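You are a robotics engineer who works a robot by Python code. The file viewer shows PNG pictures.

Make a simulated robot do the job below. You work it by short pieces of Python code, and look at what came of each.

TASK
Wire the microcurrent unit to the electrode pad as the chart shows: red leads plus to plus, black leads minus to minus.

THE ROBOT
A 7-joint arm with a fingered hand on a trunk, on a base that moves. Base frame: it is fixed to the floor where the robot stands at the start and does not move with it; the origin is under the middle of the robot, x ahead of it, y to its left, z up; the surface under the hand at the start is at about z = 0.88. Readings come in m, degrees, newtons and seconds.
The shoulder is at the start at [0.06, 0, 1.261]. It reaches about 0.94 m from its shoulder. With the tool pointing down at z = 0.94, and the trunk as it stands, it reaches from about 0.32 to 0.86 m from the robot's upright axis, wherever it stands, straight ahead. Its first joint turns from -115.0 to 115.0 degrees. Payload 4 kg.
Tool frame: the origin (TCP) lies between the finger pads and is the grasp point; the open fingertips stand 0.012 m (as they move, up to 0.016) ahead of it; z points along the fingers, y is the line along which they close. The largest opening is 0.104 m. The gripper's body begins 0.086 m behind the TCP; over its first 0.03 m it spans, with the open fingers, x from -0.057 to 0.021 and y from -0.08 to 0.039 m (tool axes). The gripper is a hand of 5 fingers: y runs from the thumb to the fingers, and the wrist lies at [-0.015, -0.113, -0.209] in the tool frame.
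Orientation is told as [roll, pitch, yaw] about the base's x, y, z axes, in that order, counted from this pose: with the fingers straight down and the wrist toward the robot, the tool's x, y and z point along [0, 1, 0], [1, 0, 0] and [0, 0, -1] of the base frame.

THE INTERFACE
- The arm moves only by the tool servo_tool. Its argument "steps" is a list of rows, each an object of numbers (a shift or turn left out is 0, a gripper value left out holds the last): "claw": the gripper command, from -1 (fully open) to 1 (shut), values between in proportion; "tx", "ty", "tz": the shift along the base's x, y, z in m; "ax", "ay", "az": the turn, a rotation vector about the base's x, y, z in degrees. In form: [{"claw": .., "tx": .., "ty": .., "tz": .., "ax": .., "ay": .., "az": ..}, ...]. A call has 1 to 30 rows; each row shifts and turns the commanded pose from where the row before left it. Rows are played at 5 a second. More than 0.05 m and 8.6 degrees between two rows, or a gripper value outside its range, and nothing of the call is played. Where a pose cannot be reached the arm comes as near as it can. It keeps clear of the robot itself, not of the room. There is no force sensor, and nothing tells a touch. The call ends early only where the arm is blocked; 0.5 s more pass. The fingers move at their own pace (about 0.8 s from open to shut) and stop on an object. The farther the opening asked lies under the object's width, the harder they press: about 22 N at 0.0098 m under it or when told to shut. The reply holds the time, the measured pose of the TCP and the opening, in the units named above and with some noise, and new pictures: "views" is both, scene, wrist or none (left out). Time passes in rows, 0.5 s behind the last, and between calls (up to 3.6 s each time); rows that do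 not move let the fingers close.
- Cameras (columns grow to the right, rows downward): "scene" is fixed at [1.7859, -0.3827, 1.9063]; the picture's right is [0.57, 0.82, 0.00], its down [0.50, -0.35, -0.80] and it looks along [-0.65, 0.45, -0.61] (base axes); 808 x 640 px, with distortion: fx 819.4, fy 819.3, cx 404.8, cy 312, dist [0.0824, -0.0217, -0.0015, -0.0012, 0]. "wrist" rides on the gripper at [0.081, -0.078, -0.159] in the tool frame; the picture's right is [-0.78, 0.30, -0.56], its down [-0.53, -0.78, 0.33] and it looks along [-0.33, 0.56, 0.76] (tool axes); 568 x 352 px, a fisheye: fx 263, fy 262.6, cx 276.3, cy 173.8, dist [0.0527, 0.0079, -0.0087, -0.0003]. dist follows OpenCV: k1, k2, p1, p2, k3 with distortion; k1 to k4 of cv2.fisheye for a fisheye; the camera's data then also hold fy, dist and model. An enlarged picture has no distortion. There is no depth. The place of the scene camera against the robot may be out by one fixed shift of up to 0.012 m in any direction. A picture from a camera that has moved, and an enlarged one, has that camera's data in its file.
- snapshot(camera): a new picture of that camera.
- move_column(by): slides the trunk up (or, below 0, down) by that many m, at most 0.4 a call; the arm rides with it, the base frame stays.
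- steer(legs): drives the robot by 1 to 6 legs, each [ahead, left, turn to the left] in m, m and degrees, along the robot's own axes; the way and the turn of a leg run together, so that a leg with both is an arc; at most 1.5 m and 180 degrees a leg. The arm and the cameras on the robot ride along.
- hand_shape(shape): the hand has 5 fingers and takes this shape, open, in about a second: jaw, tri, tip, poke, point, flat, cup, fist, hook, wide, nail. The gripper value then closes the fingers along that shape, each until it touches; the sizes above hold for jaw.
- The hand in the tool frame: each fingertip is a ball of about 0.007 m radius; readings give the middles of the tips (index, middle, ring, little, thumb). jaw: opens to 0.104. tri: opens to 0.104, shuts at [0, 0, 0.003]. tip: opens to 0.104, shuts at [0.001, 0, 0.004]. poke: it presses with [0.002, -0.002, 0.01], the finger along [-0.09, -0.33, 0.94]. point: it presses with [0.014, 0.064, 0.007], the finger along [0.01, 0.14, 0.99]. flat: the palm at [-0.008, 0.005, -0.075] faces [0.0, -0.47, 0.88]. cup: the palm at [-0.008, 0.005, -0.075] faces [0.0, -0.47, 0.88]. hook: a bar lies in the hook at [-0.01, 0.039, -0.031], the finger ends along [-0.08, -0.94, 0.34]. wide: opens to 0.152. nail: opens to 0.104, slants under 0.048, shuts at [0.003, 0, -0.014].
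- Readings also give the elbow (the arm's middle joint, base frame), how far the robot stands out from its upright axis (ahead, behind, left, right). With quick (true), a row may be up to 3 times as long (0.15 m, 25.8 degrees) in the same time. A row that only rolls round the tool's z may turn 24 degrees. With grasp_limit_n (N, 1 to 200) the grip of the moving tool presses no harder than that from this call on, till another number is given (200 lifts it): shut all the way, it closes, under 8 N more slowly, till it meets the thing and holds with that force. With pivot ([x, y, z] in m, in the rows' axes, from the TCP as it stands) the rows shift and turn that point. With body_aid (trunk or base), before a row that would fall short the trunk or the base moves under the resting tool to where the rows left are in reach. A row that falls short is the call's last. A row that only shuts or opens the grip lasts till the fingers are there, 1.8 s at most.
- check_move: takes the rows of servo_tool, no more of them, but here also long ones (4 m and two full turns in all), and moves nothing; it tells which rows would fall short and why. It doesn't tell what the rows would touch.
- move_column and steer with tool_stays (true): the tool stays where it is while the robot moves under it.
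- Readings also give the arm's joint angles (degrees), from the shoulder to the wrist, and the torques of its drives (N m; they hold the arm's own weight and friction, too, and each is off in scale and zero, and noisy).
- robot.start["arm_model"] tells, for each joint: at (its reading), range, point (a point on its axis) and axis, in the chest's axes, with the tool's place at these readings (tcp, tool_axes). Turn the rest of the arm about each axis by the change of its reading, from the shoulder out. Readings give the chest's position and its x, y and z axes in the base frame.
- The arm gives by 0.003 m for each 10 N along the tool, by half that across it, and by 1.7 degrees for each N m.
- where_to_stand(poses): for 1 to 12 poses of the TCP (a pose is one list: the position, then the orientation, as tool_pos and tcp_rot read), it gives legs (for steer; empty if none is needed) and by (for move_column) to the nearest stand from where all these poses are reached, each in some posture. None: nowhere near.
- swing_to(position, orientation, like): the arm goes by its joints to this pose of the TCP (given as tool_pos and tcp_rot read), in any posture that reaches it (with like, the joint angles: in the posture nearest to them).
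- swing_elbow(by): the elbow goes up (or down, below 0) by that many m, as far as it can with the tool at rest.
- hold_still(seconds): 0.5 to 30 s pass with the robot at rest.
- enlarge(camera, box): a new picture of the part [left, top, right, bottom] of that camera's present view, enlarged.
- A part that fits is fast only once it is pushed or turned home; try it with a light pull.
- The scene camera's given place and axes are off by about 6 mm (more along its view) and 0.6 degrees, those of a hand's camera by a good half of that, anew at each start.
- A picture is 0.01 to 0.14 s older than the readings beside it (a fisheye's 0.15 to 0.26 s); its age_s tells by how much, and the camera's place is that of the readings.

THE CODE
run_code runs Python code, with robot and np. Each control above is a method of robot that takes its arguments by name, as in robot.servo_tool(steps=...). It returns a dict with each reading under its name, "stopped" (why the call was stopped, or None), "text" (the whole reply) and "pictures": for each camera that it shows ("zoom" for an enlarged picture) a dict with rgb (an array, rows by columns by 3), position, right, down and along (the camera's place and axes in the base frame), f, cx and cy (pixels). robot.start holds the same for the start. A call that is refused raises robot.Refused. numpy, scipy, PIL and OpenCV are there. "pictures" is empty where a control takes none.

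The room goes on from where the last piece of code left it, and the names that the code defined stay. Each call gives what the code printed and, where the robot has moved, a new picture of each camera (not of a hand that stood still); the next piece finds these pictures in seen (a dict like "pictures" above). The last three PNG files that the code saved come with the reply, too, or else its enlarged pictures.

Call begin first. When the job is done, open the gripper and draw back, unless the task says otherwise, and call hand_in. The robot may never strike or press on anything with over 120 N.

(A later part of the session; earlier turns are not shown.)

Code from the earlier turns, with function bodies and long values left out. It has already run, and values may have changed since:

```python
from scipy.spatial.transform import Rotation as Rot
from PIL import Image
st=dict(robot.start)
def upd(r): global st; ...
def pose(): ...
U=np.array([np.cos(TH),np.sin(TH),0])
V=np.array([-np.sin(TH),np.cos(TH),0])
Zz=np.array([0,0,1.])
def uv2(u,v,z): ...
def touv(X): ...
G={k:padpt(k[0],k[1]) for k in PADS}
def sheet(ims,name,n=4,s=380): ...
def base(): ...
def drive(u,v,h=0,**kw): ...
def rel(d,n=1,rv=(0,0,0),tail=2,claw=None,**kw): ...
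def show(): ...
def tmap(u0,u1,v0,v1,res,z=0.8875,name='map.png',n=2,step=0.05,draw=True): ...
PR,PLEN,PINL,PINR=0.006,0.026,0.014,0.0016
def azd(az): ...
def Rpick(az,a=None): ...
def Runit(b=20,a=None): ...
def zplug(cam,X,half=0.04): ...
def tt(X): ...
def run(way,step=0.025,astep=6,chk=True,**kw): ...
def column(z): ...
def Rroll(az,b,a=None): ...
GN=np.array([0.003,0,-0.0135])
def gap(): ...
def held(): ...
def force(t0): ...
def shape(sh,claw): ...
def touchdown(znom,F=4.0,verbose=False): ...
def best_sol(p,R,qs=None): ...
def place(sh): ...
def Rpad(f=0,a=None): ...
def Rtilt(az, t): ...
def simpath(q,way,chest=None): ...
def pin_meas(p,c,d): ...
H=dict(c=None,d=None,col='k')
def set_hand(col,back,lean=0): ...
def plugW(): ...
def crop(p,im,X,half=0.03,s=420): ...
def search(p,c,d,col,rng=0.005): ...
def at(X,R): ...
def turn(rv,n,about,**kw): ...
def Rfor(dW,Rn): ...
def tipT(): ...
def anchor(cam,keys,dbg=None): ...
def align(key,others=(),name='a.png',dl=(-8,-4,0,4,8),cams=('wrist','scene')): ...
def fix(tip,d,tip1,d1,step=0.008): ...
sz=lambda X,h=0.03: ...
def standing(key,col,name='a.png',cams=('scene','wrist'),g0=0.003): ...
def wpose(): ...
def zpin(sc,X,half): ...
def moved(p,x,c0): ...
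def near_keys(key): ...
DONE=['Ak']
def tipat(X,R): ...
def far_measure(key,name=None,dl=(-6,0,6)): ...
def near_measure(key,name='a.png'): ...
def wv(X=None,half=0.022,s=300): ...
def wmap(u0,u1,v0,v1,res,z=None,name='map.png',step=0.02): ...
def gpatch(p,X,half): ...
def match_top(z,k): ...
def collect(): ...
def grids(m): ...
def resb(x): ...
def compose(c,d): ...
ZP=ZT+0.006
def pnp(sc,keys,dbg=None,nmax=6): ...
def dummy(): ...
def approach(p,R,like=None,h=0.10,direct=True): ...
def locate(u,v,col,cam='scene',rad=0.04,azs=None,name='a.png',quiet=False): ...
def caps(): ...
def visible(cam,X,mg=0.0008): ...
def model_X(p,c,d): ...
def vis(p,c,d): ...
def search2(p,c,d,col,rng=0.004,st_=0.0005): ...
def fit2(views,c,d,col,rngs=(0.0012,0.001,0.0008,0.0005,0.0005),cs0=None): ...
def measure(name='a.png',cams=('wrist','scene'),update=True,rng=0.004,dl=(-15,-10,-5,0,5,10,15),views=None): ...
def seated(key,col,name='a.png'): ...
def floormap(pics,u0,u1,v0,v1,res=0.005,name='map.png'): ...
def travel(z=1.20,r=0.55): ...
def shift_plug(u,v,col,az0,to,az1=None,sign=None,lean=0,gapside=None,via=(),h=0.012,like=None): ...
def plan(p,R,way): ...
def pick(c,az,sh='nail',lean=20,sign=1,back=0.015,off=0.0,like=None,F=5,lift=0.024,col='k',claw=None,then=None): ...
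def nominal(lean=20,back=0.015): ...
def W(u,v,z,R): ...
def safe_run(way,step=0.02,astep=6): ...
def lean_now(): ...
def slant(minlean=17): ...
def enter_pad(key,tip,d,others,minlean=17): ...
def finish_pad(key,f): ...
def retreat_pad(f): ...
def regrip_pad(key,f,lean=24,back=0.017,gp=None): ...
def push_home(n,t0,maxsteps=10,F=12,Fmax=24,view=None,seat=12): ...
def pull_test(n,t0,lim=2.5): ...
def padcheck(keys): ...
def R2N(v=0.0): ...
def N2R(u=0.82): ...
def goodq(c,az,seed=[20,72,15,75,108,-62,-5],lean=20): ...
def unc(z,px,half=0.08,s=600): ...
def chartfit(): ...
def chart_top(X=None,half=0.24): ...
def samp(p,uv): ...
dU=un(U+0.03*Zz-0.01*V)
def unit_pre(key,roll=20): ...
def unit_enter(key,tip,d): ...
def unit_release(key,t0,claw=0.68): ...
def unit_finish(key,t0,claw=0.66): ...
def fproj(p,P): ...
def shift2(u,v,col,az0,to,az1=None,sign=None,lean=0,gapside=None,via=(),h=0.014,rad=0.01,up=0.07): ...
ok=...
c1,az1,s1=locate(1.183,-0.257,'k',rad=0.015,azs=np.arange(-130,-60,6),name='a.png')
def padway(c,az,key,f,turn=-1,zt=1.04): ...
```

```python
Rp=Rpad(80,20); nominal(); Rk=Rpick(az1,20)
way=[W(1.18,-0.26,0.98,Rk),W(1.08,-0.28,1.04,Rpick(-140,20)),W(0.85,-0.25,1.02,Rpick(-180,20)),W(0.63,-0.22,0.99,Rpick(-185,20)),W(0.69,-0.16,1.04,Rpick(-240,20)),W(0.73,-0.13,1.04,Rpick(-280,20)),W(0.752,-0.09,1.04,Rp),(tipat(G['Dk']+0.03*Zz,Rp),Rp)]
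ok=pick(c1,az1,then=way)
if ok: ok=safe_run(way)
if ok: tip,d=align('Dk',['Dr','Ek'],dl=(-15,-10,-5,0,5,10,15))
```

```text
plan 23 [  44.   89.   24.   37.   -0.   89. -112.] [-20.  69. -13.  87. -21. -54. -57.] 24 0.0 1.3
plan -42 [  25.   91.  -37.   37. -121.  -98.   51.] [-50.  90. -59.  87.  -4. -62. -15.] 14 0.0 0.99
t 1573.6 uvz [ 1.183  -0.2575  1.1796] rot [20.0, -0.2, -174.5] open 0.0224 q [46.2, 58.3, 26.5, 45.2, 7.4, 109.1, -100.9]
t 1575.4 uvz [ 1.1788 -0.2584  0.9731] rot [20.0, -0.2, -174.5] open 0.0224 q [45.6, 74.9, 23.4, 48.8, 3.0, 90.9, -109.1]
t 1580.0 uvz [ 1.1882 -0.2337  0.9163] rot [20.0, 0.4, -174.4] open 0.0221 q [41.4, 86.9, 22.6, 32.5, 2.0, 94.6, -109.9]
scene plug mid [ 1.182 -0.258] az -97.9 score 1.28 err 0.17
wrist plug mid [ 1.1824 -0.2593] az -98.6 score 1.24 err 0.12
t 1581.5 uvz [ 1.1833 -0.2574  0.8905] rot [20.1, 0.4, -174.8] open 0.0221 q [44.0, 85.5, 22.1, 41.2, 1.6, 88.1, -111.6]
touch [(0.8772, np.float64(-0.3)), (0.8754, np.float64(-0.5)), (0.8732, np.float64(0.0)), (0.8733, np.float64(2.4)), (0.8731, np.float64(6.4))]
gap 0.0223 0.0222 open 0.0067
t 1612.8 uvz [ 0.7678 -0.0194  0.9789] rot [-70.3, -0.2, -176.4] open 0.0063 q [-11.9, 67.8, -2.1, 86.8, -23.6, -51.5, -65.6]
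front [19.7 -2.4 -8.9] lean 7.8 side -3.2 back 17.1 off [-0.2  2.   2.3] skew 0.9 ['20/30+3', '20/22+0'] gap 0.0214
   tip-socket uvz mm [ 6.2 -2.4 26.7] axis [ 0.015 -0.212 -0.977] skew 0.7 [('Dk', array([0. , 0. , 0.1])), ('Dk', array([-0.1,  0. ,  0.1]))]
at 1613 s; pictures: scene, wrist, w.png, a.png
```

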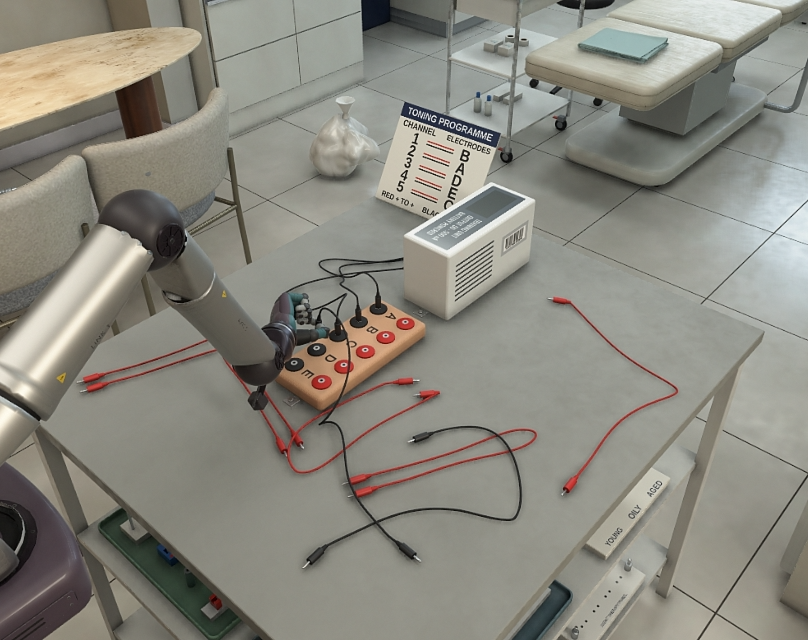

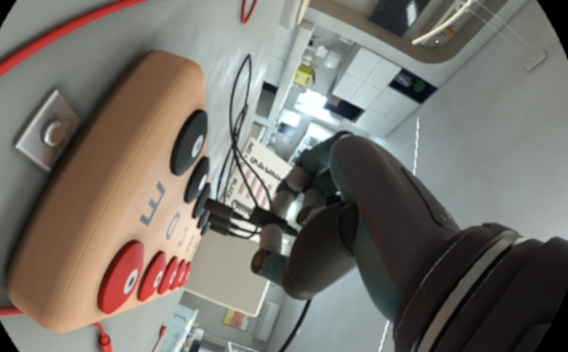

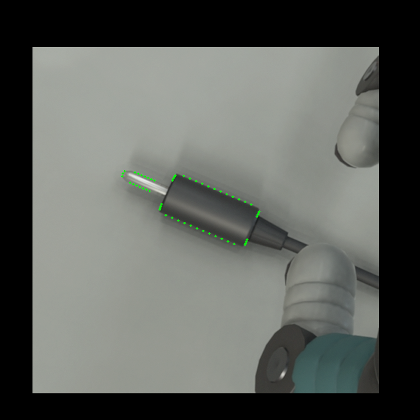

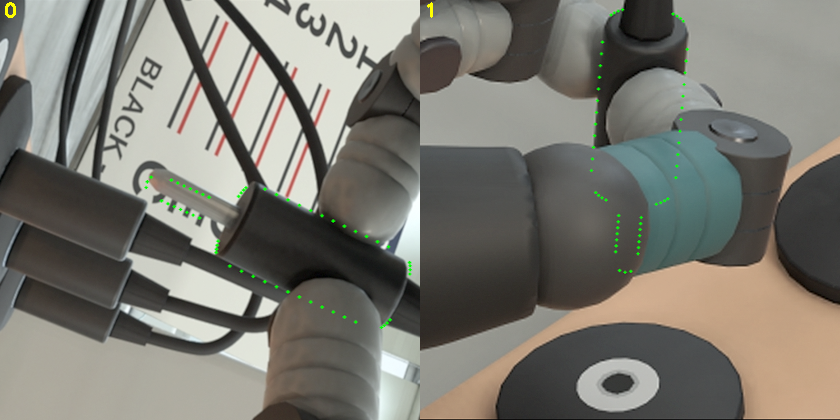

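```python
nominal(15); Rp=Rpad(25,20)
ok=safe_run([(tipat(G['Dk']+0.035*Zz,Rpad(52,20)),Rpad(52,20)),(tipat(G['Dk']+0.03*Zz,Rp),Rp)],astep=4)
if ok: tip,d=align('Dk',['Dr','Ek'],dl=(-15,-10,-5,0,5,10,15))
```

```text
t 1617.3 uvz [ 0.7757 -0.0291  0.9795] rot [-69.8, 0.1, 128.4] open 0.0052 q [-31.1, 74.4, -1.4, 67.0, 73.5, -55.6, -115.5]
front [17.8 -4.1 -6.8] lean 10.7 side -1.4 back 15.9 off [-0.8 -3.7  3.7] skew 0.9 ['21/32+6', '25/28+7'] gap 0.0221
   tip-socket uvz mm [ 1.3 -3.6 28.7] axis [-0.139 -0.094 -0.986] skew 0.1 [('Dk', array([-1.2,  0.6,  0.2])), ('Dk', array([-0.1,  0. ,  0.1]))]
at 1617 s; pictures: scene, wrist, a.png
```

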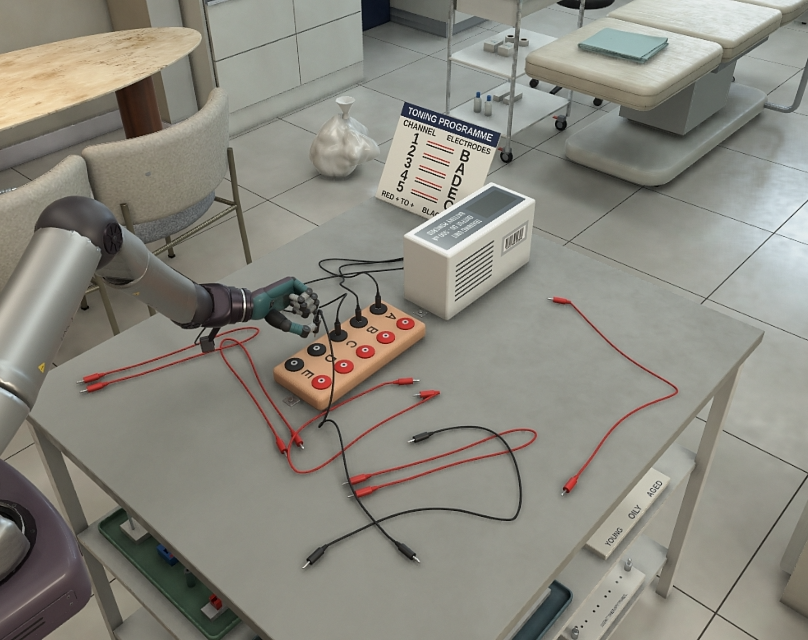

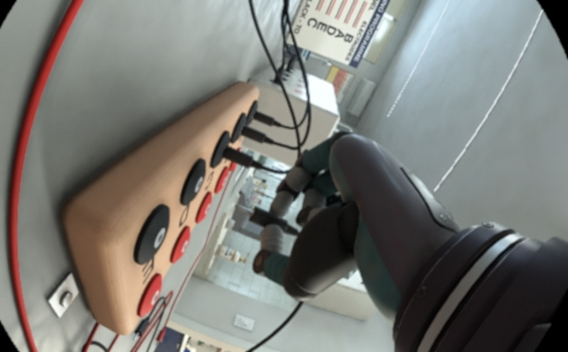

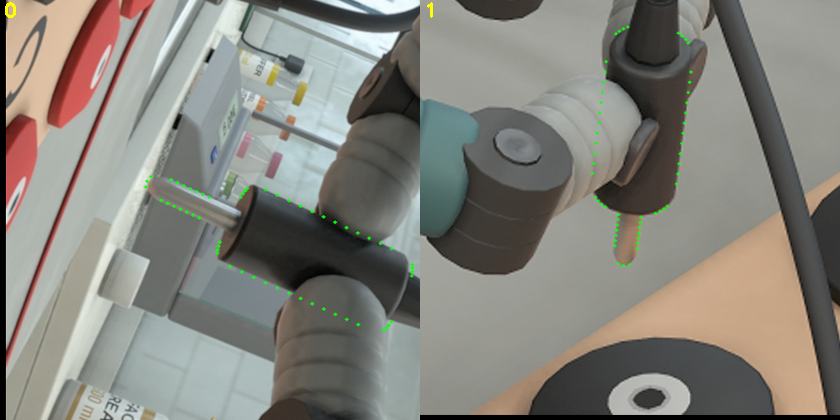

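```python
H['g'][1]=-0.003
t0=enter_pad('Dk',tip,d,['Dr','Ek'])
```

```text
front [18.8 -4.5 -6.9] lean 10.6 side -1.1 back 16.8 off [-0.7 -1.2  3.6] skew 1.0 ['22/25+0', '29/30+4'] gap 0.0221
   tip-socket uvz mm [1.2 0.2 9.4] axis [-0.099 -0.046 -0.994] skew 1.1 [(None, None), ('Dk', array([-0.1,  0. ,  0.1]))]
front [19.4 -5.  -6.7] lean 10.2 side -1.3 back 17.3 off [-0.7 -1.6  3.7] skew 1.6 ['24/25+0', '27/30+3'] gap 0.0221
   tip-socket uvz mm [ 1.4 -0.1  2.3] axis [-0.102 -0.052 -0.993] skew 1.6 [(None, None), ('Dk', array([-0.1, -0. ,  0.1]))]
[ 0.2 -0.3  0.7] 0.0223
[0.7 0.4 1. ] 0.0223
[ 0.3 -1.   2.2] 0.0223
[ 0.6 -2.4  3.7] 0.0211
at 1624 s; pictures: scene, wrist, b.png, a.png
```

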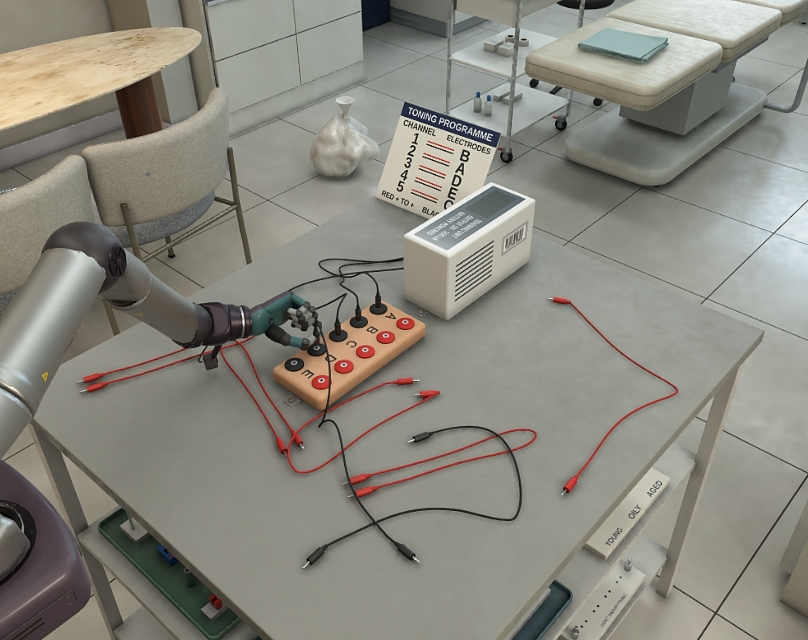

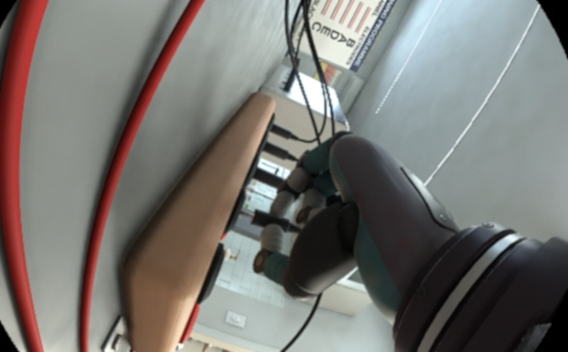

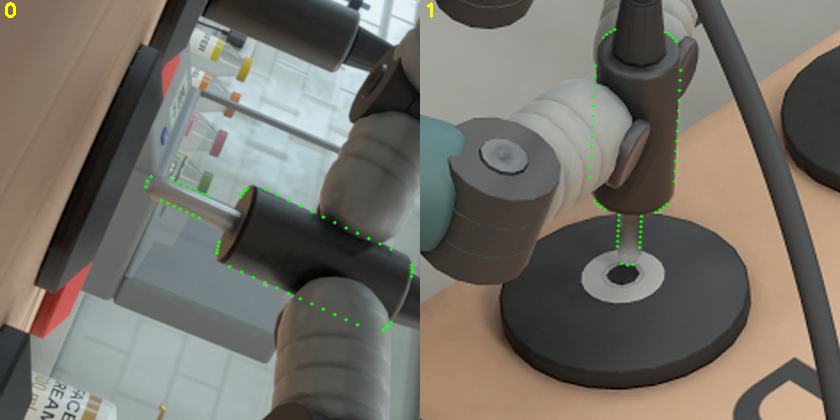

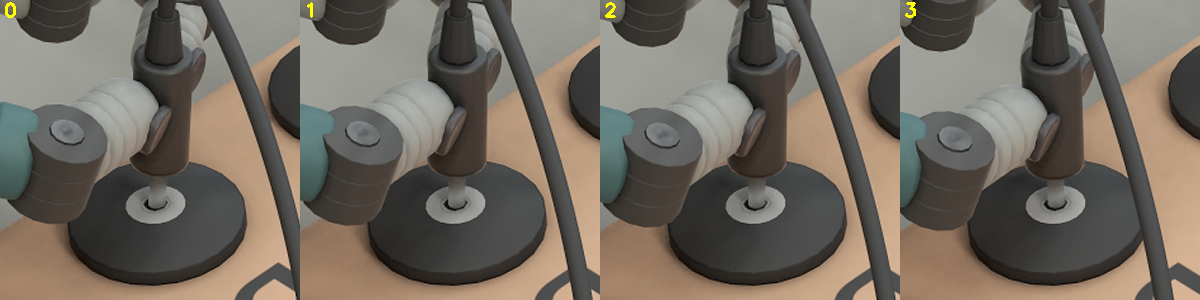

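```python
def deepen(key,t0,target=0.0078,nmax=4):
    for i in range(nmax):
        gp,d=standing(key,H['col'],name=None,cams=('scene',)); f=force(t0)
        if gp<target or f[2]>7 or not held(): break
        lat=np.array([f[0],f[1],0.]); rel(-0.0013*Zz+np.clip(lat*0.0003,-0.0008,0.0008),1,tail=1); print(touv(force(t0)).round(1),gap())
    return gp
gp=deepen('Dk',t0)
if gp<0.009:
    ok=regrip_pad('Dk',25); print(ok)
    if ok: print(finish_pad('Dk',25))
```

```text
Dk shoulder gap mm [11.0] axis [-0.013 -0.039 -0.999] ['28/30+1']
[ 0.5 -2.4  4.8] 0.0201
Dk shoulder gap mm [10.4] axis [-0.008 -0.039 -0.999] ['24/30+0']
[ 0.7 -1.4  3.5] 0.0201
Dk shoulder gap mm [7.6] axis [-0.004 -0.05  -0.999] ['23/31+0']
Dk shoulder gap mm [7.4] axis [-0.035 -0.037 -0.999] ['28/32+0']
front [18.3 -3.8 -5.7] lean 23.6 side -4.2 back 17.4 off [-0.6 -0.6  1.1] skew 1.1 ['27/32+0', '22/29+2'] gap 0.0220
   straighten [ 0.5 -1.9  0. ]
True
push [(0.4, 3.3, 21.5), (0.4, 5.3, 21.5), (2.8, 7.4, 21.5), (4.5, 10.6, 21.6), (4.1, 11.6, 21.1), (7.4, 10.0, 21.1), 'snap', (7.8, 12.0, 21.1), (7.9, 14.0, 21.1)]
pull [(0.1, 13.7), (-0.4, 11.7), (-0.6, 8.8), (-0.9, 6.3), (-0.7, 2.6), (-0.9, 1.0), (-2.9, -1.9), (-3.2, -3.6)] gap 0.0216
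Dk shoulder gap mm [-0.6] axis [-0.026 -0.015 -1.   ] ['20/30+0']
True
at 1642 s; pictures: scene, wrist, a.png, b.png
```

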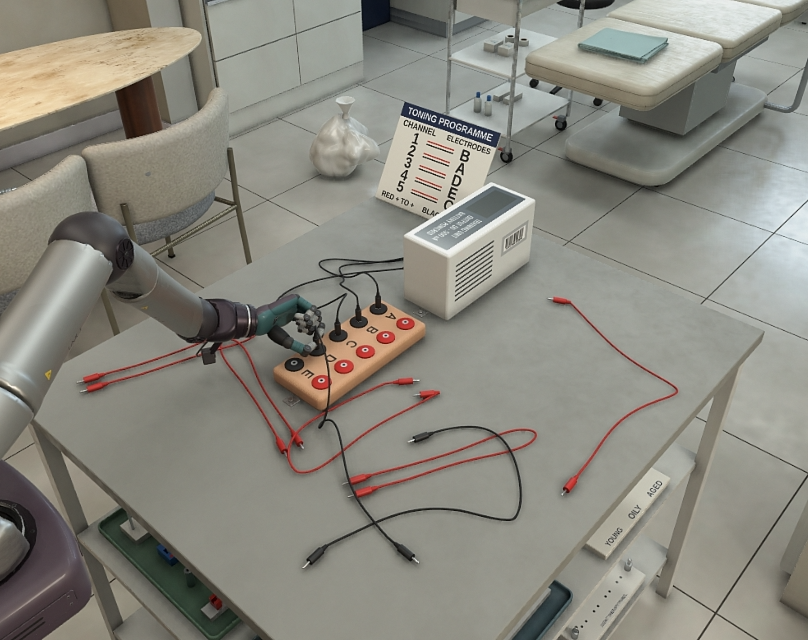

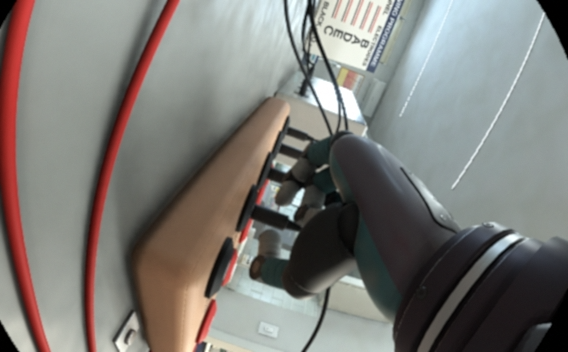

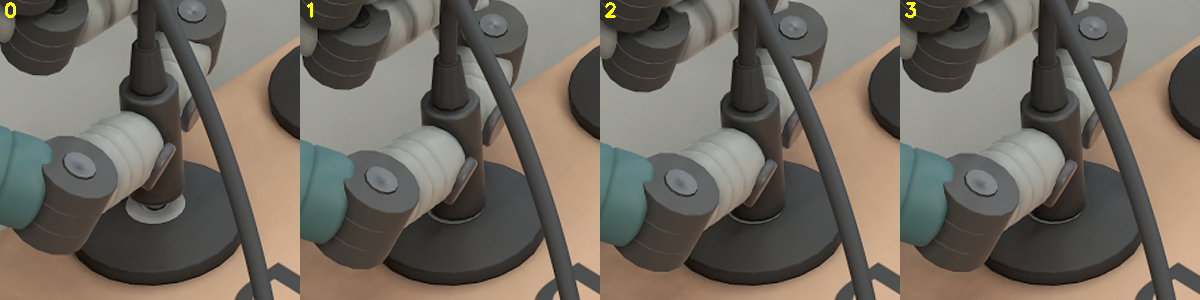

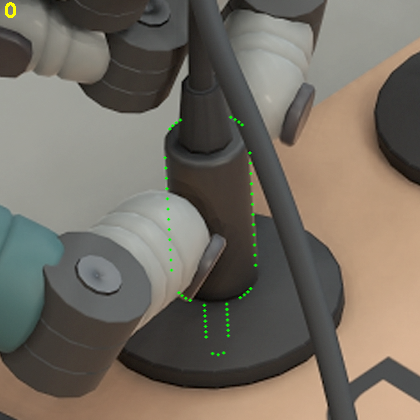

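```python
retreat_pad(25); DONE.append('Dk'); rel(0.08*Zz,3)
padcheck(['Ck','Dk'])
travel(r=0.45); drive(0.98,-0.77,90)
tmap(0.42,1.36,-0.46,0.3,0.0011,n=2)
```

```text
Ck shoulder gap mm [-0.0] axis [-0.025  0.025 -0.999] ['37/40+0']
Dk shoulder gap mm [-0.2] axis [-0.033  0.023 -0.999] ['33/40+0']
t 1651.5 uvz [ 0.9279 -0.3084  1.2   ] rot [-0.1, 0.1, 102.9] open 0.0196 q [-2.2, -3.1, -5.2, 125.7, 4.8, 20.6, -7.2]
base [ 0.981 -0.769 89.   ] out [0.51, 0.276, 0.276, 0.276]
at 1653 s; pictures: scene, wrist, c.png, map.png
```

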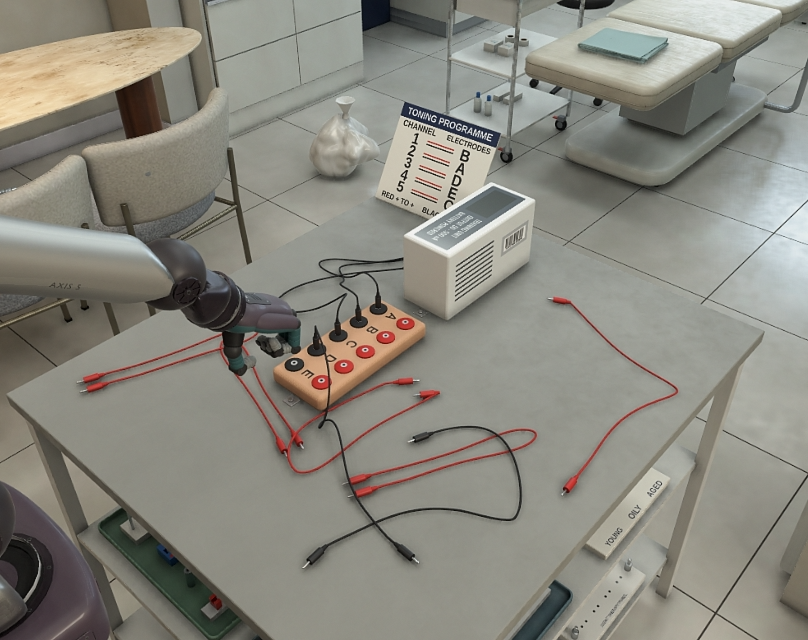

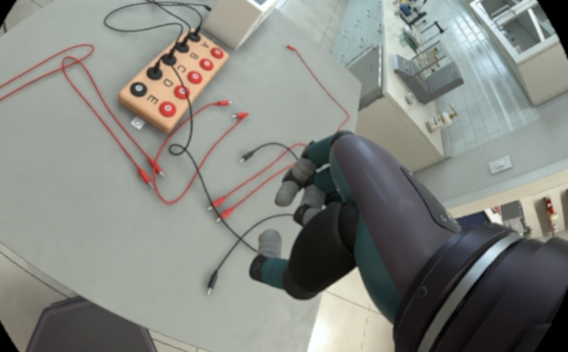

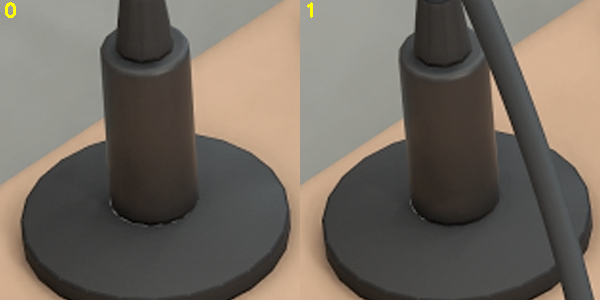

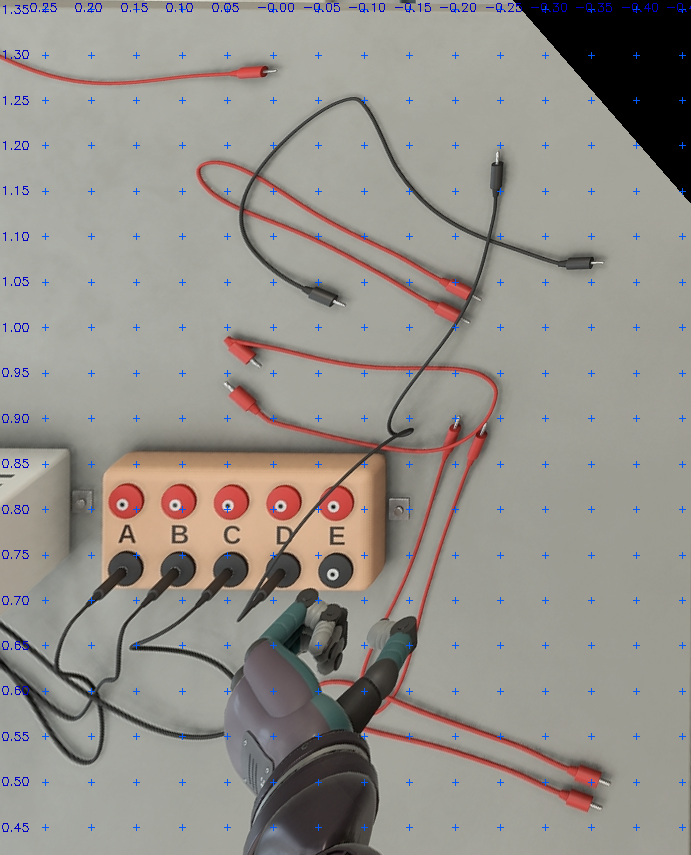

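```python
def arc_to(u,v,h):
    b=st['robot x, y, heading']; t=uv2(u,v,0)[:2]-np.array(b[:2]); a=np.radians(b[2]); dh=(h+13.5-b[2]+180)%360-180
    l=np.array([t@[np.cos(a),np.sin(a)],t@[-np.sin(a),np.cos(a)]]); th=np.radians(dh)
    if abs(th)>1e-3: l=np.linalg.solve(np.array([[np.sin(th),np.cos(th)-1],[1-np.cos(th),np.sin(th)]])/th,l)
    r=upd(robot.steer(legs=[[float(l[0]),float(l[1]),float(dh)]])); return r
def ferry(T=(0.68,-0.14),vend=0.2):
    pts=[(0.78,-0.80),(0.52,-0.805),(0.26,-0.80),(0.09,-0.65),(0.05,-0.42),(0.07,-0.12)]
    pts=[p for p in pts if p[0]<base()[0]-0.08]
    for p in pts+[None]:
        if p is None: r=arc_to(0.09,vend,0)
        else: r=arc_to(p[0],p[1],np.degrees(np.arctan2(T[1]-p[1],T[0]-p[0])))
        print(np.round(base(),2),touv(pose()[0]).round(2),round(gap(),4),r.get('stopped'))
        if r.get('stopped') or not held(): return False
    return True
def carryway(c,az,turn,r=0.56,z=1.12):
    """from the pick to the riding pose: pin straight ahead of the robot"""
    nominal(); bu,bv,h=base(); u0,v0=touv(c-0.015*azd(az))[:2]; u1,v1=np.array([bu,bv])+r*touv(azd(h))[:2]
    da=(h-az)%360 if turn>0 else -((az-h)%360); n=max(1,int(np.ceil(abs(da)/50)))
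    way=[W(u0,v0,0.97,Rpick(az,20))]
    for i in range(1,n+1): way.append(W(u0+(u1-u0)*i/n,v0+(v1-v0)*i/n,z if i==n else (z+1.0)/2,Rpick(az+da*i/n,20)))
    return way
def unit_tail():
    """the unit poses, seen from the present base"""
    bu,bv,h=base(); Q=Rot.from_euler('z',h,degrees=True).as_matrix(); out=[]
    for X,R in ((uv2(0.615,0.33,0.94),Runit(20,20)),(G['3k'],Runit(4,20))):
        out.append((uv2(bu,bv,0)+Q@(tipat(X,R)-uv2(0.09,0.2,0)),Q@R))
    return out
c1,az1,s1=locate(1.167,-0.247,'k',rad=0.015,azs=np.arange(-30,30,6),name=None)
way=carryway(c1,az1,+1); Rk=Rpick(az1,20)
ql=plan(c1-0.015*azd(az1)-Rk@GN,Rk,way+unit_tail())
ok=ql is not None and pick(c1,az1,like=ql)
if ok: ok=safe_run(way)
print(ok,simpath(np.array(st['joint angles']),unit_tail()))
```

```text
scene plug mid [ 1.1679 -0.2457] az -3.3 score 1.29 err 0.08
plan 17 [ -17.   98.  -68.   55. -131.  -91.  -22.] [ -64.   96.  -73.   70. -128.  -56.  -72.] 21 0.0 1.21
plan 16 [ 26.  85.  36.  55. 126. -93.  23.] [-16.  72.  23.  70. 109. -66. -12.] 18 0.0 1.31
t 1657.6 uvz [ 1.1681 -0.2443  1.1795] rot [20.1, -0.1, -79.9] open 0.0196 q [-21.1, 70.5, -80.1, 61.0, -149.5, -109.9, -36.5]
t 1659.5 uvz [ 1.1666 -0.2466  0.9739] rot [20.0, 0.0, -79.9] open 0.0196 q [-20.2, 86.9, -69.7, 63.7, -138.1, -94.0, -27.7]
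t 1661.4 uvz [ 1.1423 -0.2443  0.9174] rot [20.1, -0.2, -79.8] open 0.0218 q [-21.3, 91.9, -66.6, 60.8, -135.1, -92.1, -22.5]
scene plug mid [ 1.1677 -0.2456] az -3.2 score 1.30 err 0.08
wrist plug mid [ 1.1674 -0.2475] az -3.7 score 1.19 err 0.09
t 1662.9 uvz [ 1.1687 -0.2458  0.8882] rot [20.1, -0.1, -79.8] open 0.0218 q [-17.5, 95.1, -65.9, 57.7, -134.4, -89.8, -22.7]
touch [(0.8771, np.float64(0.1)), (0.8754, np.float64(-0.1)), (0.874, np.float64(-1.5)), (0.8734, np.float64(1.2)), (0.8732, np.float64(3.0)), (0.8735, np.float64(6.5))]
gap 0.0226 0.0226 open 0.0073
t 1677.1 uvz [ 0.9881 -0.2088  1.1048] rot [19.7, 0.0, 12.1] open 0.0073 q [-65.9, 66.5, -79.1, 103.6, -143.2, -43.5, -97.9]
True (array([ -64.,   95.,  -73.,   71., -128.,  -55.,  -73.]), 32, np.float64(0.0), np.float64(1.22))
at 1677 s; pictures: scene, wrist, w.png
```

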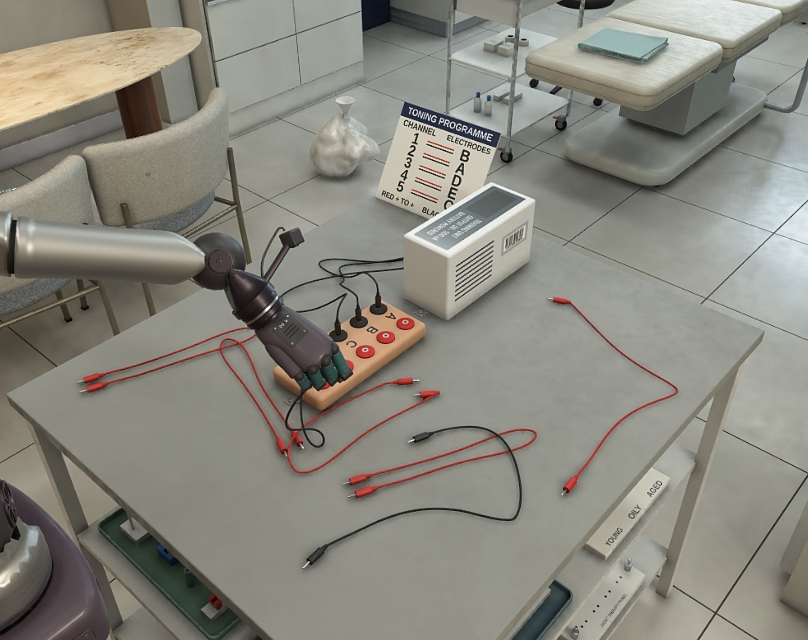

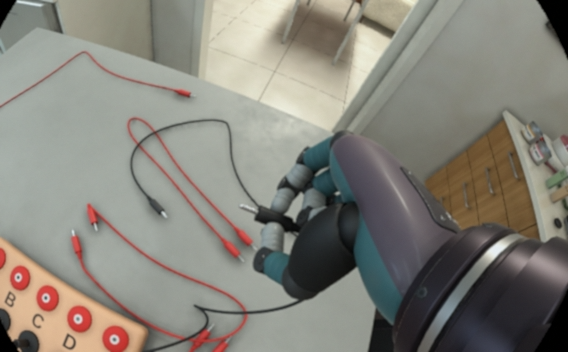

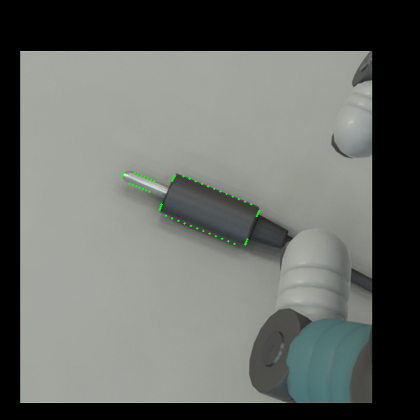

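```python
ok=ferry(); show(); print(st['elbow'],touv(np.array(st['elbow'])))
```

```text
[ 0.78 -0.8  99.  ] [ 0.69 -0.25  1.1 ] 0.0226 None
[ 0.52 -0.8  76.2 ] [ 0.65 -0.26  1.1 ] 0.0226 None
[ 0.26 -0.81 57.3 ] [ 0.56 -0.33  1.1 ] 0.0226 None
[ 0.09 -0.65 41.1 ] [ 0.51 -0.28  1.1 ] 0.0226 None
[ 0.05 -0.42 24.1 ] [ 0.56 -0.19  1.1 ] 0.0226 None
[ 0.07 -0.13 -1.7 ] [ 0.63 -0.14  1.1 ] 0.0226 None
[0.09 0.2  0.  ] [0.65 0.19 1.1 ] 0.0226 None
t 1692.8 uvz [0.6521 0.1943 1.105 ] rot [19.7, 0.0, -77.3] open 0.0073 q [-65.8, 66.4, -79.0, 103.7, -143.1, -43.3, -98.1]
[0.1622, 0.5457, 1.3851] [0.2851 0.4928 1.3851]
at 1693 s; pictures: scene, wrist
```

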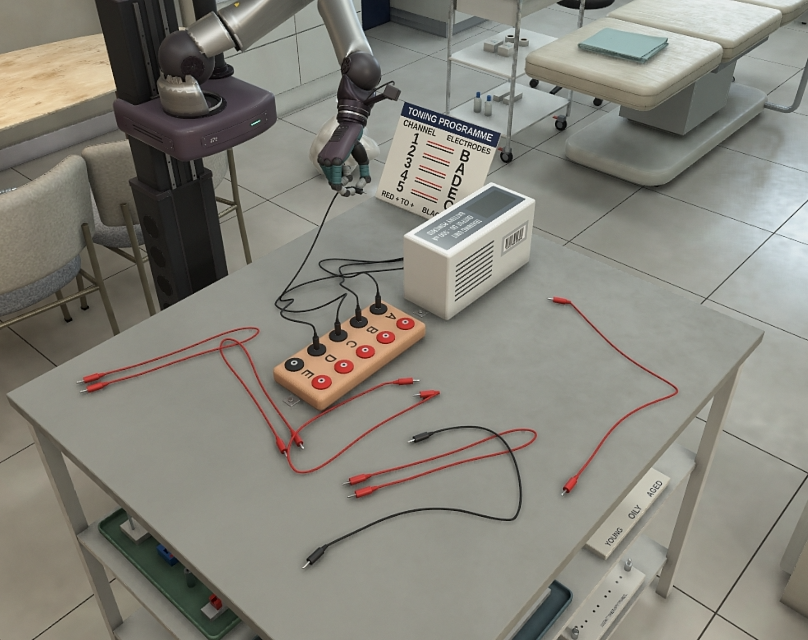

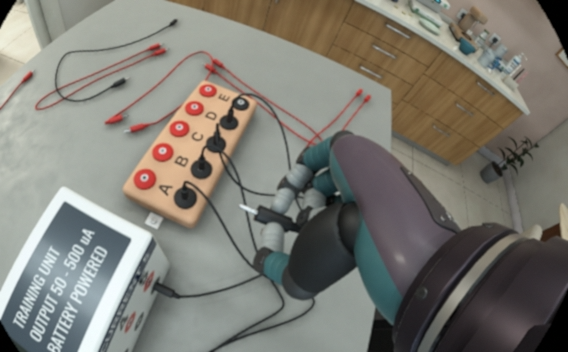

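```python
def unit_far(key,z=0.945):
    Ru=Runit(20,20)
    ok=safe_run([(tipat(uv2(0.62,0.31,1.03),Ru),Ru),(tipat(uv2(0.615,0.32,z),Ru),Ru)])
    if not ok: return False
    tip,d=far_measure(key,'c.png',dl=(-20,-15,-10,-5,0,5,10)); print(touv(tip),touv(d)); return True
if unit_far('3k'):
    print('elbow',touv(np.array(st['elbow'])))
    if lean_now()>8:
        tip,d=unit_pre('3k',roll=15); print('elbow',touv(np.array(st['elbow'])))
        t0=unit_enter('3k',tip,d)
```

```text
t 1697.2 uvz [0.5877 0.3236 0.9335] rot [19.8, 20.2, -76.4] open 0.0073 q [-67.3, 67.1, -52.2, 110.7, -119.0, -26.0, -97.8]
front [18.  -4.4 -7.4] lean 15.0 side -4.1 back 16.2 off [-0.6 -1.8  1.9] skew 1.3 ['28/32+7', '23/29+7'] gap 0.0226
   pnp 3k 3r 4k 2r 4r 5r rot [-0.    0.11  0.01] shift [-1.6 -0.5  0.5] res 0.06
   dist 186.5 skew 0.2 front [17.7 -4.1 -6.8]
[0.6144 0.3234 0.9485] [0.9938 0.0404 0.1037]
elbow [0.2757 0.4945 1.3863]
t 1701.2 uvz [0.6818 0.3712 0.9085] rot [15.7, 14.9, -81.0] open 0.0063 q [-62.5, 83.0, -60.4, 81.2, -130.0, -48.5, -76.4]
   pnp 3k 3r 4k 2r 4r 5r rot [0.1  0.02 0.03] shift [-0.3  0.9 -0.2] res 0.03
   tip-socket uvz mm [-38.   -0.7  -1.6] axis [ 1.    -0.001  0.029] ['29/32+6'] gap 0.0225
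   pnp: no rings
   tip-socket uvz mm [-20.9  -0.6   1.7] axis [ 0.999 -0.045  0.031] ['25/30+0'] gap 0.0226
elbow [0.3256 0.5026 1.2885]
   pnp: no rings
   tip-socket uvz mm [-15.7  -0.2   0.1] axis [ 0.998 -0.047  0.032] ['30/32+0'] gap 0.0230
[(-1.5, [-0.7, 0.5, 0.7], 23.0), (0.0, [-1.1, 0.4, 0.7], 23.0), (1.5, [-4.2, 0.4, 1.4], 23.0)]
at 1706 s; pictures: scene, wrist, c.png, a.png
```

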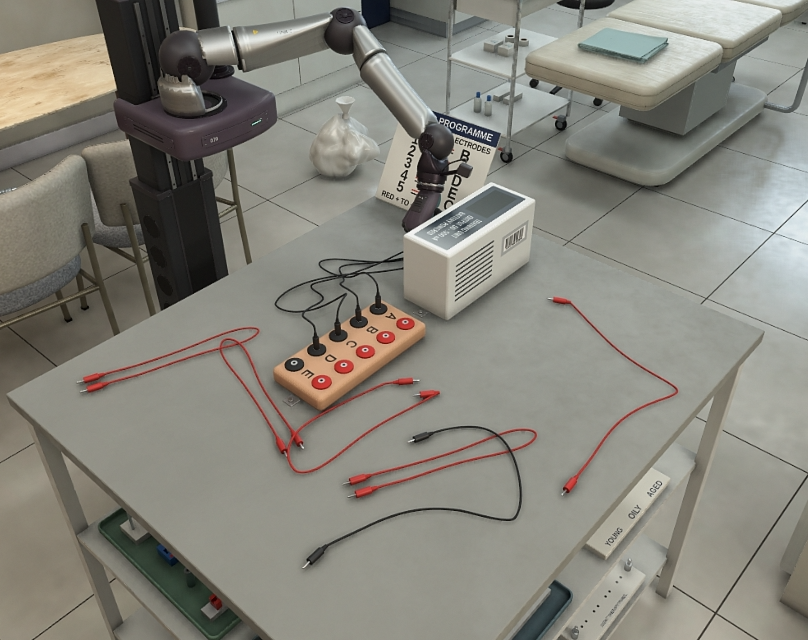

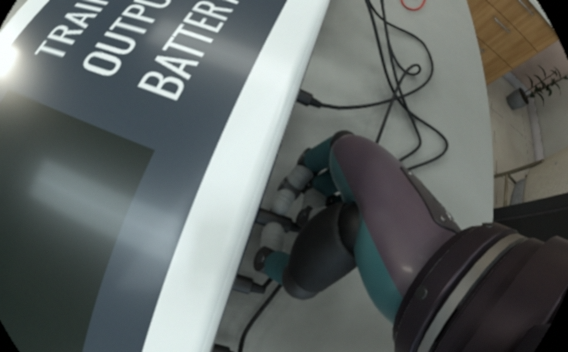

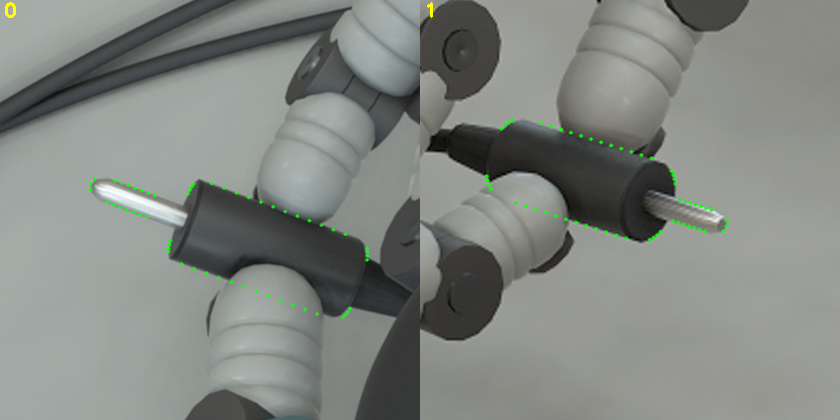

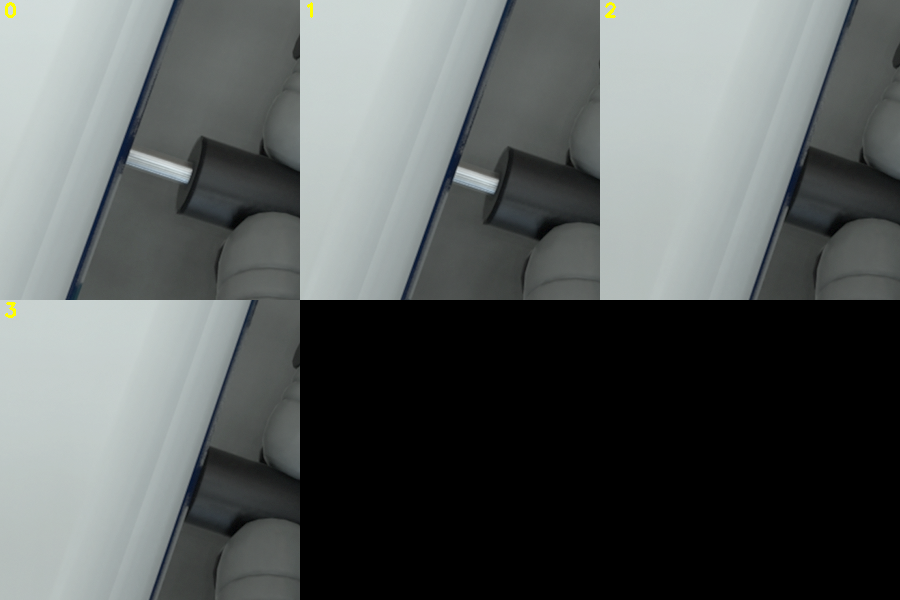

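```python
rel(-0.040*U,8)
tip,d=near_measure('3k',name='a.png')
tip,d=near_measure('3k',name=None)
print(lean_now(),H)
```

```text
pnp 3k 3r 4k 2r 4r 5r rot [0.02 0.07 0.09] shift [-1.4  0.2  0.8] res 0.03
   tip-socket uvz mm [-39.2   2.6   0.4] axis [ 1.    -0.005  0.026] ['26/30+7'] gap 0.0223
   pnp 3k 3r 4k 2r 4r 5r rot [0.01 0.07 0.09] shift [-1.4  0.2  0.8] res 0.04
   tip-socket uvz mm [-39.2   2.6   0.4] axis [ 1.    -0.006  0.026] ['26/31+7'] gap 0.0223
15.251350255831886 {'c': array([ 0.0169, -0.0034, -0.0074]), 'd': array([ 0.9614, -0.0839,  0.2621]), 'col': 'k', 'g': array([ 0.003 , -0.0015, -0.0135]), 'dist': np.float64(0.18653970397920414)}
at 1709 s; pictures: scene, wrist, a.png
```

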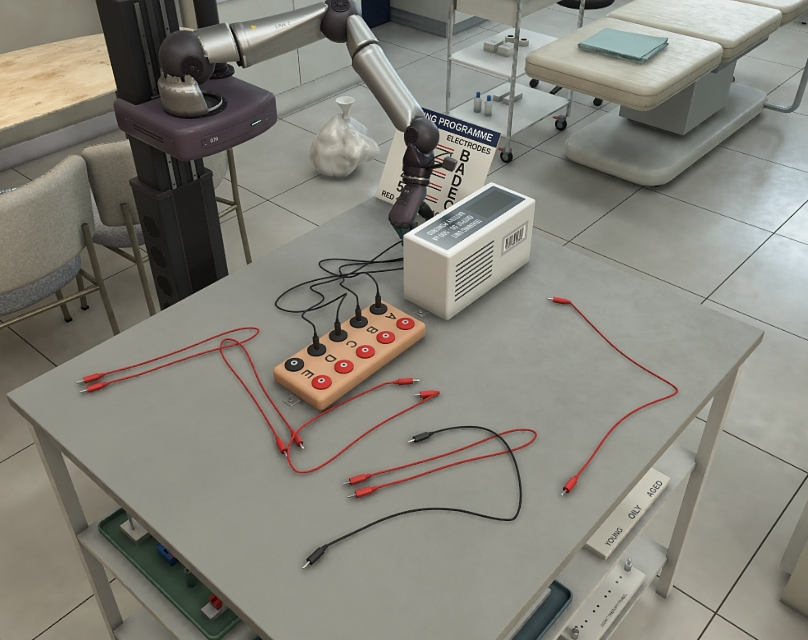

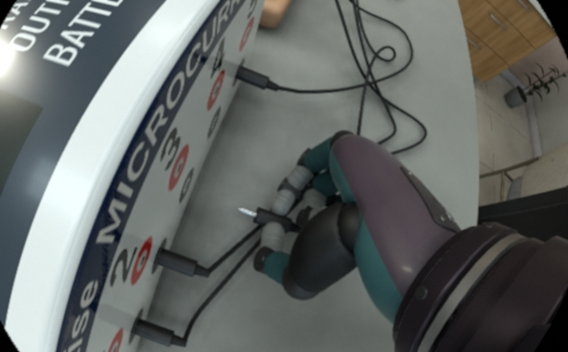

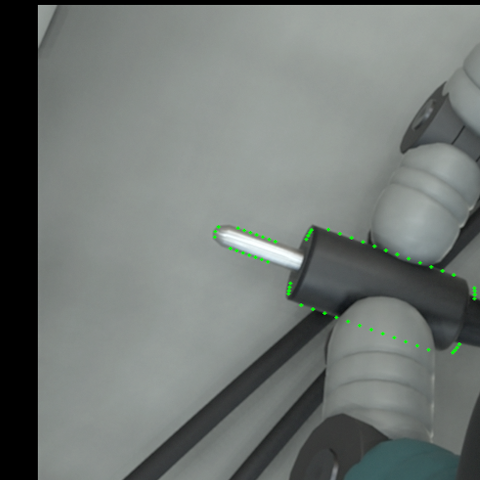

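```python
import io,contextlib,copy
def near_ok(key,name=None):
    H0=copy.deepcopy(H); buf=io.StringIO()
    with contextlib.redirect_stdout(buf): tip,d=near_measure(key,name=name)
    t=buf.getvalue(); print(t,end='')
    if 'no rings' in t: H.update(H0); return None,None
    return tip,d
def unit_enter(key,tip,d):
    g=G[key]; s=(tip-g)@U
    for step in (0.004,0.004,0.005,0.006):
        if s+step>-0.013: break
        s+=step; rel(g+s*U-tip,2,tail=2); t2,d2=near_ok(key)
        if t2 is None: tip=g+s*U; break
        tip=t2
    if np.linalg.norm((tip-g)-((tip-g)@U)*U)>0.003: print('off'); return None
    t0=np.array(st['joint torques'])
    rel(g-0.003*U-tip,5,tail=2); ims=[wv()]; log=[]; t0=np.array(st['joint torques'])
    for i in range(7):
        rel(0.0015*U,1,tail=1); f=touv(force(t0)); log.append((round(-3+1.5*(i+1),1),f.round(1).tolist(),round(gap()*1000,1)))
        if i%2==0: ims.append(wv())
        if -f[0]>3.5 or not held(): break
    print(log); ims.append(wv()); sheet(ims[-6:],'a.png',n=3,s=300); LOG[:]=log; return t0
LOG=[]
def unit_pre(key,roll=20):
    R1=Rfor(dU,Runit(roll,20)); g=G[key]; R0=Runit(20,20) if key[0]=='1' else R1
    way=[(tipat(g-0.085*U+0.04*Zz-0.03*V*(key[0]=='1'),R0),R0),(tipat(g-0.058*U+0.02*Zz,R1),R1),(tipat(g-0.046*U,R1),R1)]
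    if not safe_run(way,step=0.015,astep=4): return None,None
    tip,d=near_ok(key)
    fix(tip,d,g-0.038*U,dU,step=0.005)
    return near_ok(key,name='b.png')
t0=unit_enter('3k',tip,d)
```

```text
pnp 3k 3r 4k 2r 4r 5r rot [0.01 0.03 0.15] shift [-0.   0.7  0.2] res 0.04
   tip-socket uvz mm [-35.1   0.1   0.5] axis [ 1.    -0.007  0.026] ['28/31+5'] gap 0.0223
   pnp 3k 3r 4k 2r 4r 5r rot [0.06 0.03 0.07] shift [-1.3  0.3  0.8] res 0.03
   tip-socket uvz mm [-30.9  -0.3  -0.6] axis [ 1.    -0.009  0.028] ['20/30+6'] gap 0.0223
   pnp 3r 2r 4r rot [ 0.02 -0.01 -0.06] shift [-1.1  1.2  1. ] res 0.02
   tip-socket uvz mm [-27.4  -0.3   0.6] axis [ 1.    -0.011  0.028] ['22/30+4'] gap 0.0223
   pnp: no rings
   tip-socket uvz mm [-18.2   0.3  -2.5] axis [ 1.    -0.009  0.028] ['27/31+1'] gap 0.0223
[(-1.5, [-0.7, 0.2, 0.4], 21.7), (0.0, [-2.9, 0.3, 0.7], 21.3), (1.5, [-0.1, 0.2, -0.6], 22.5), (3.0, [-2.9, 0.4, 0.9], 22.6), (4.5, [-4.4, 0.6, 1.0], 22.6)]
at 1717 s; pictures: scene, wrist, a.png
```

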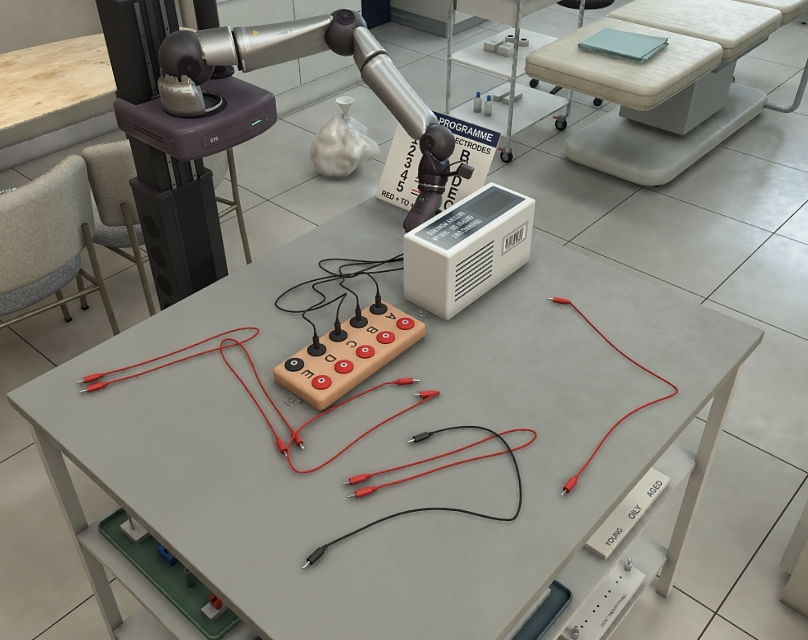

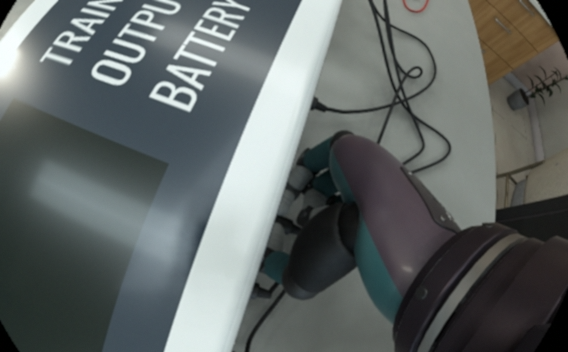

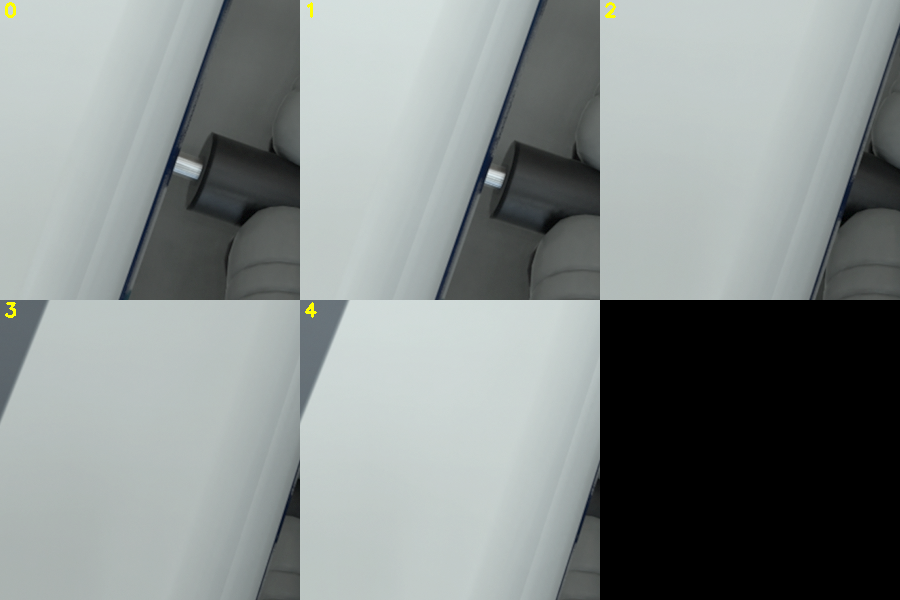

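```python
c,d=plugW(); dep=(c+PINL*d-G['3k'])@U; print('depth',dep)
if dep>0.003: print(unit_finish('3k',t0),DONE)
```

```text
depth 0.007080806250656127
push [(-0.0, 6.4, 22.1), (2.5, 6.6, 22.1), (4.0, 9.5, 21.8), (5.9, 11.0, 20.3), (6.7, 13.5, 20.3), (7.3, 15.1, 20.2), (8.4, 16.0, 20.2), (13.2, 11.3, 20.2), 'snap', (13.3, 14.5, 20.2)]
[-14.5   0.5   4.3]
pull [(-0.0, 11.4), (-0.3, 8.2), (-0.7, 5.7), (-1.2, 2.1), (-2.6, 2.0), (-2.9, 0.2), (-5.0, -3.7)] gap 0.0217
   pnp 3r 4k 2r 4r 1r 5r rot [ 0.12  0.07 -0.  ] shift [-2.6  1.7  0.4] res 0.08
3k shoulder gap 0.8 mm miss 0.1 ['30/40+0']
(np.True_, 0.755826192370744) ['Ak', '2k', 'Bk', '1k', 'Ck', '5k', 'Dk', '3k']
at 1732 s; pictures: scene, wrist, b.png, a.png
```

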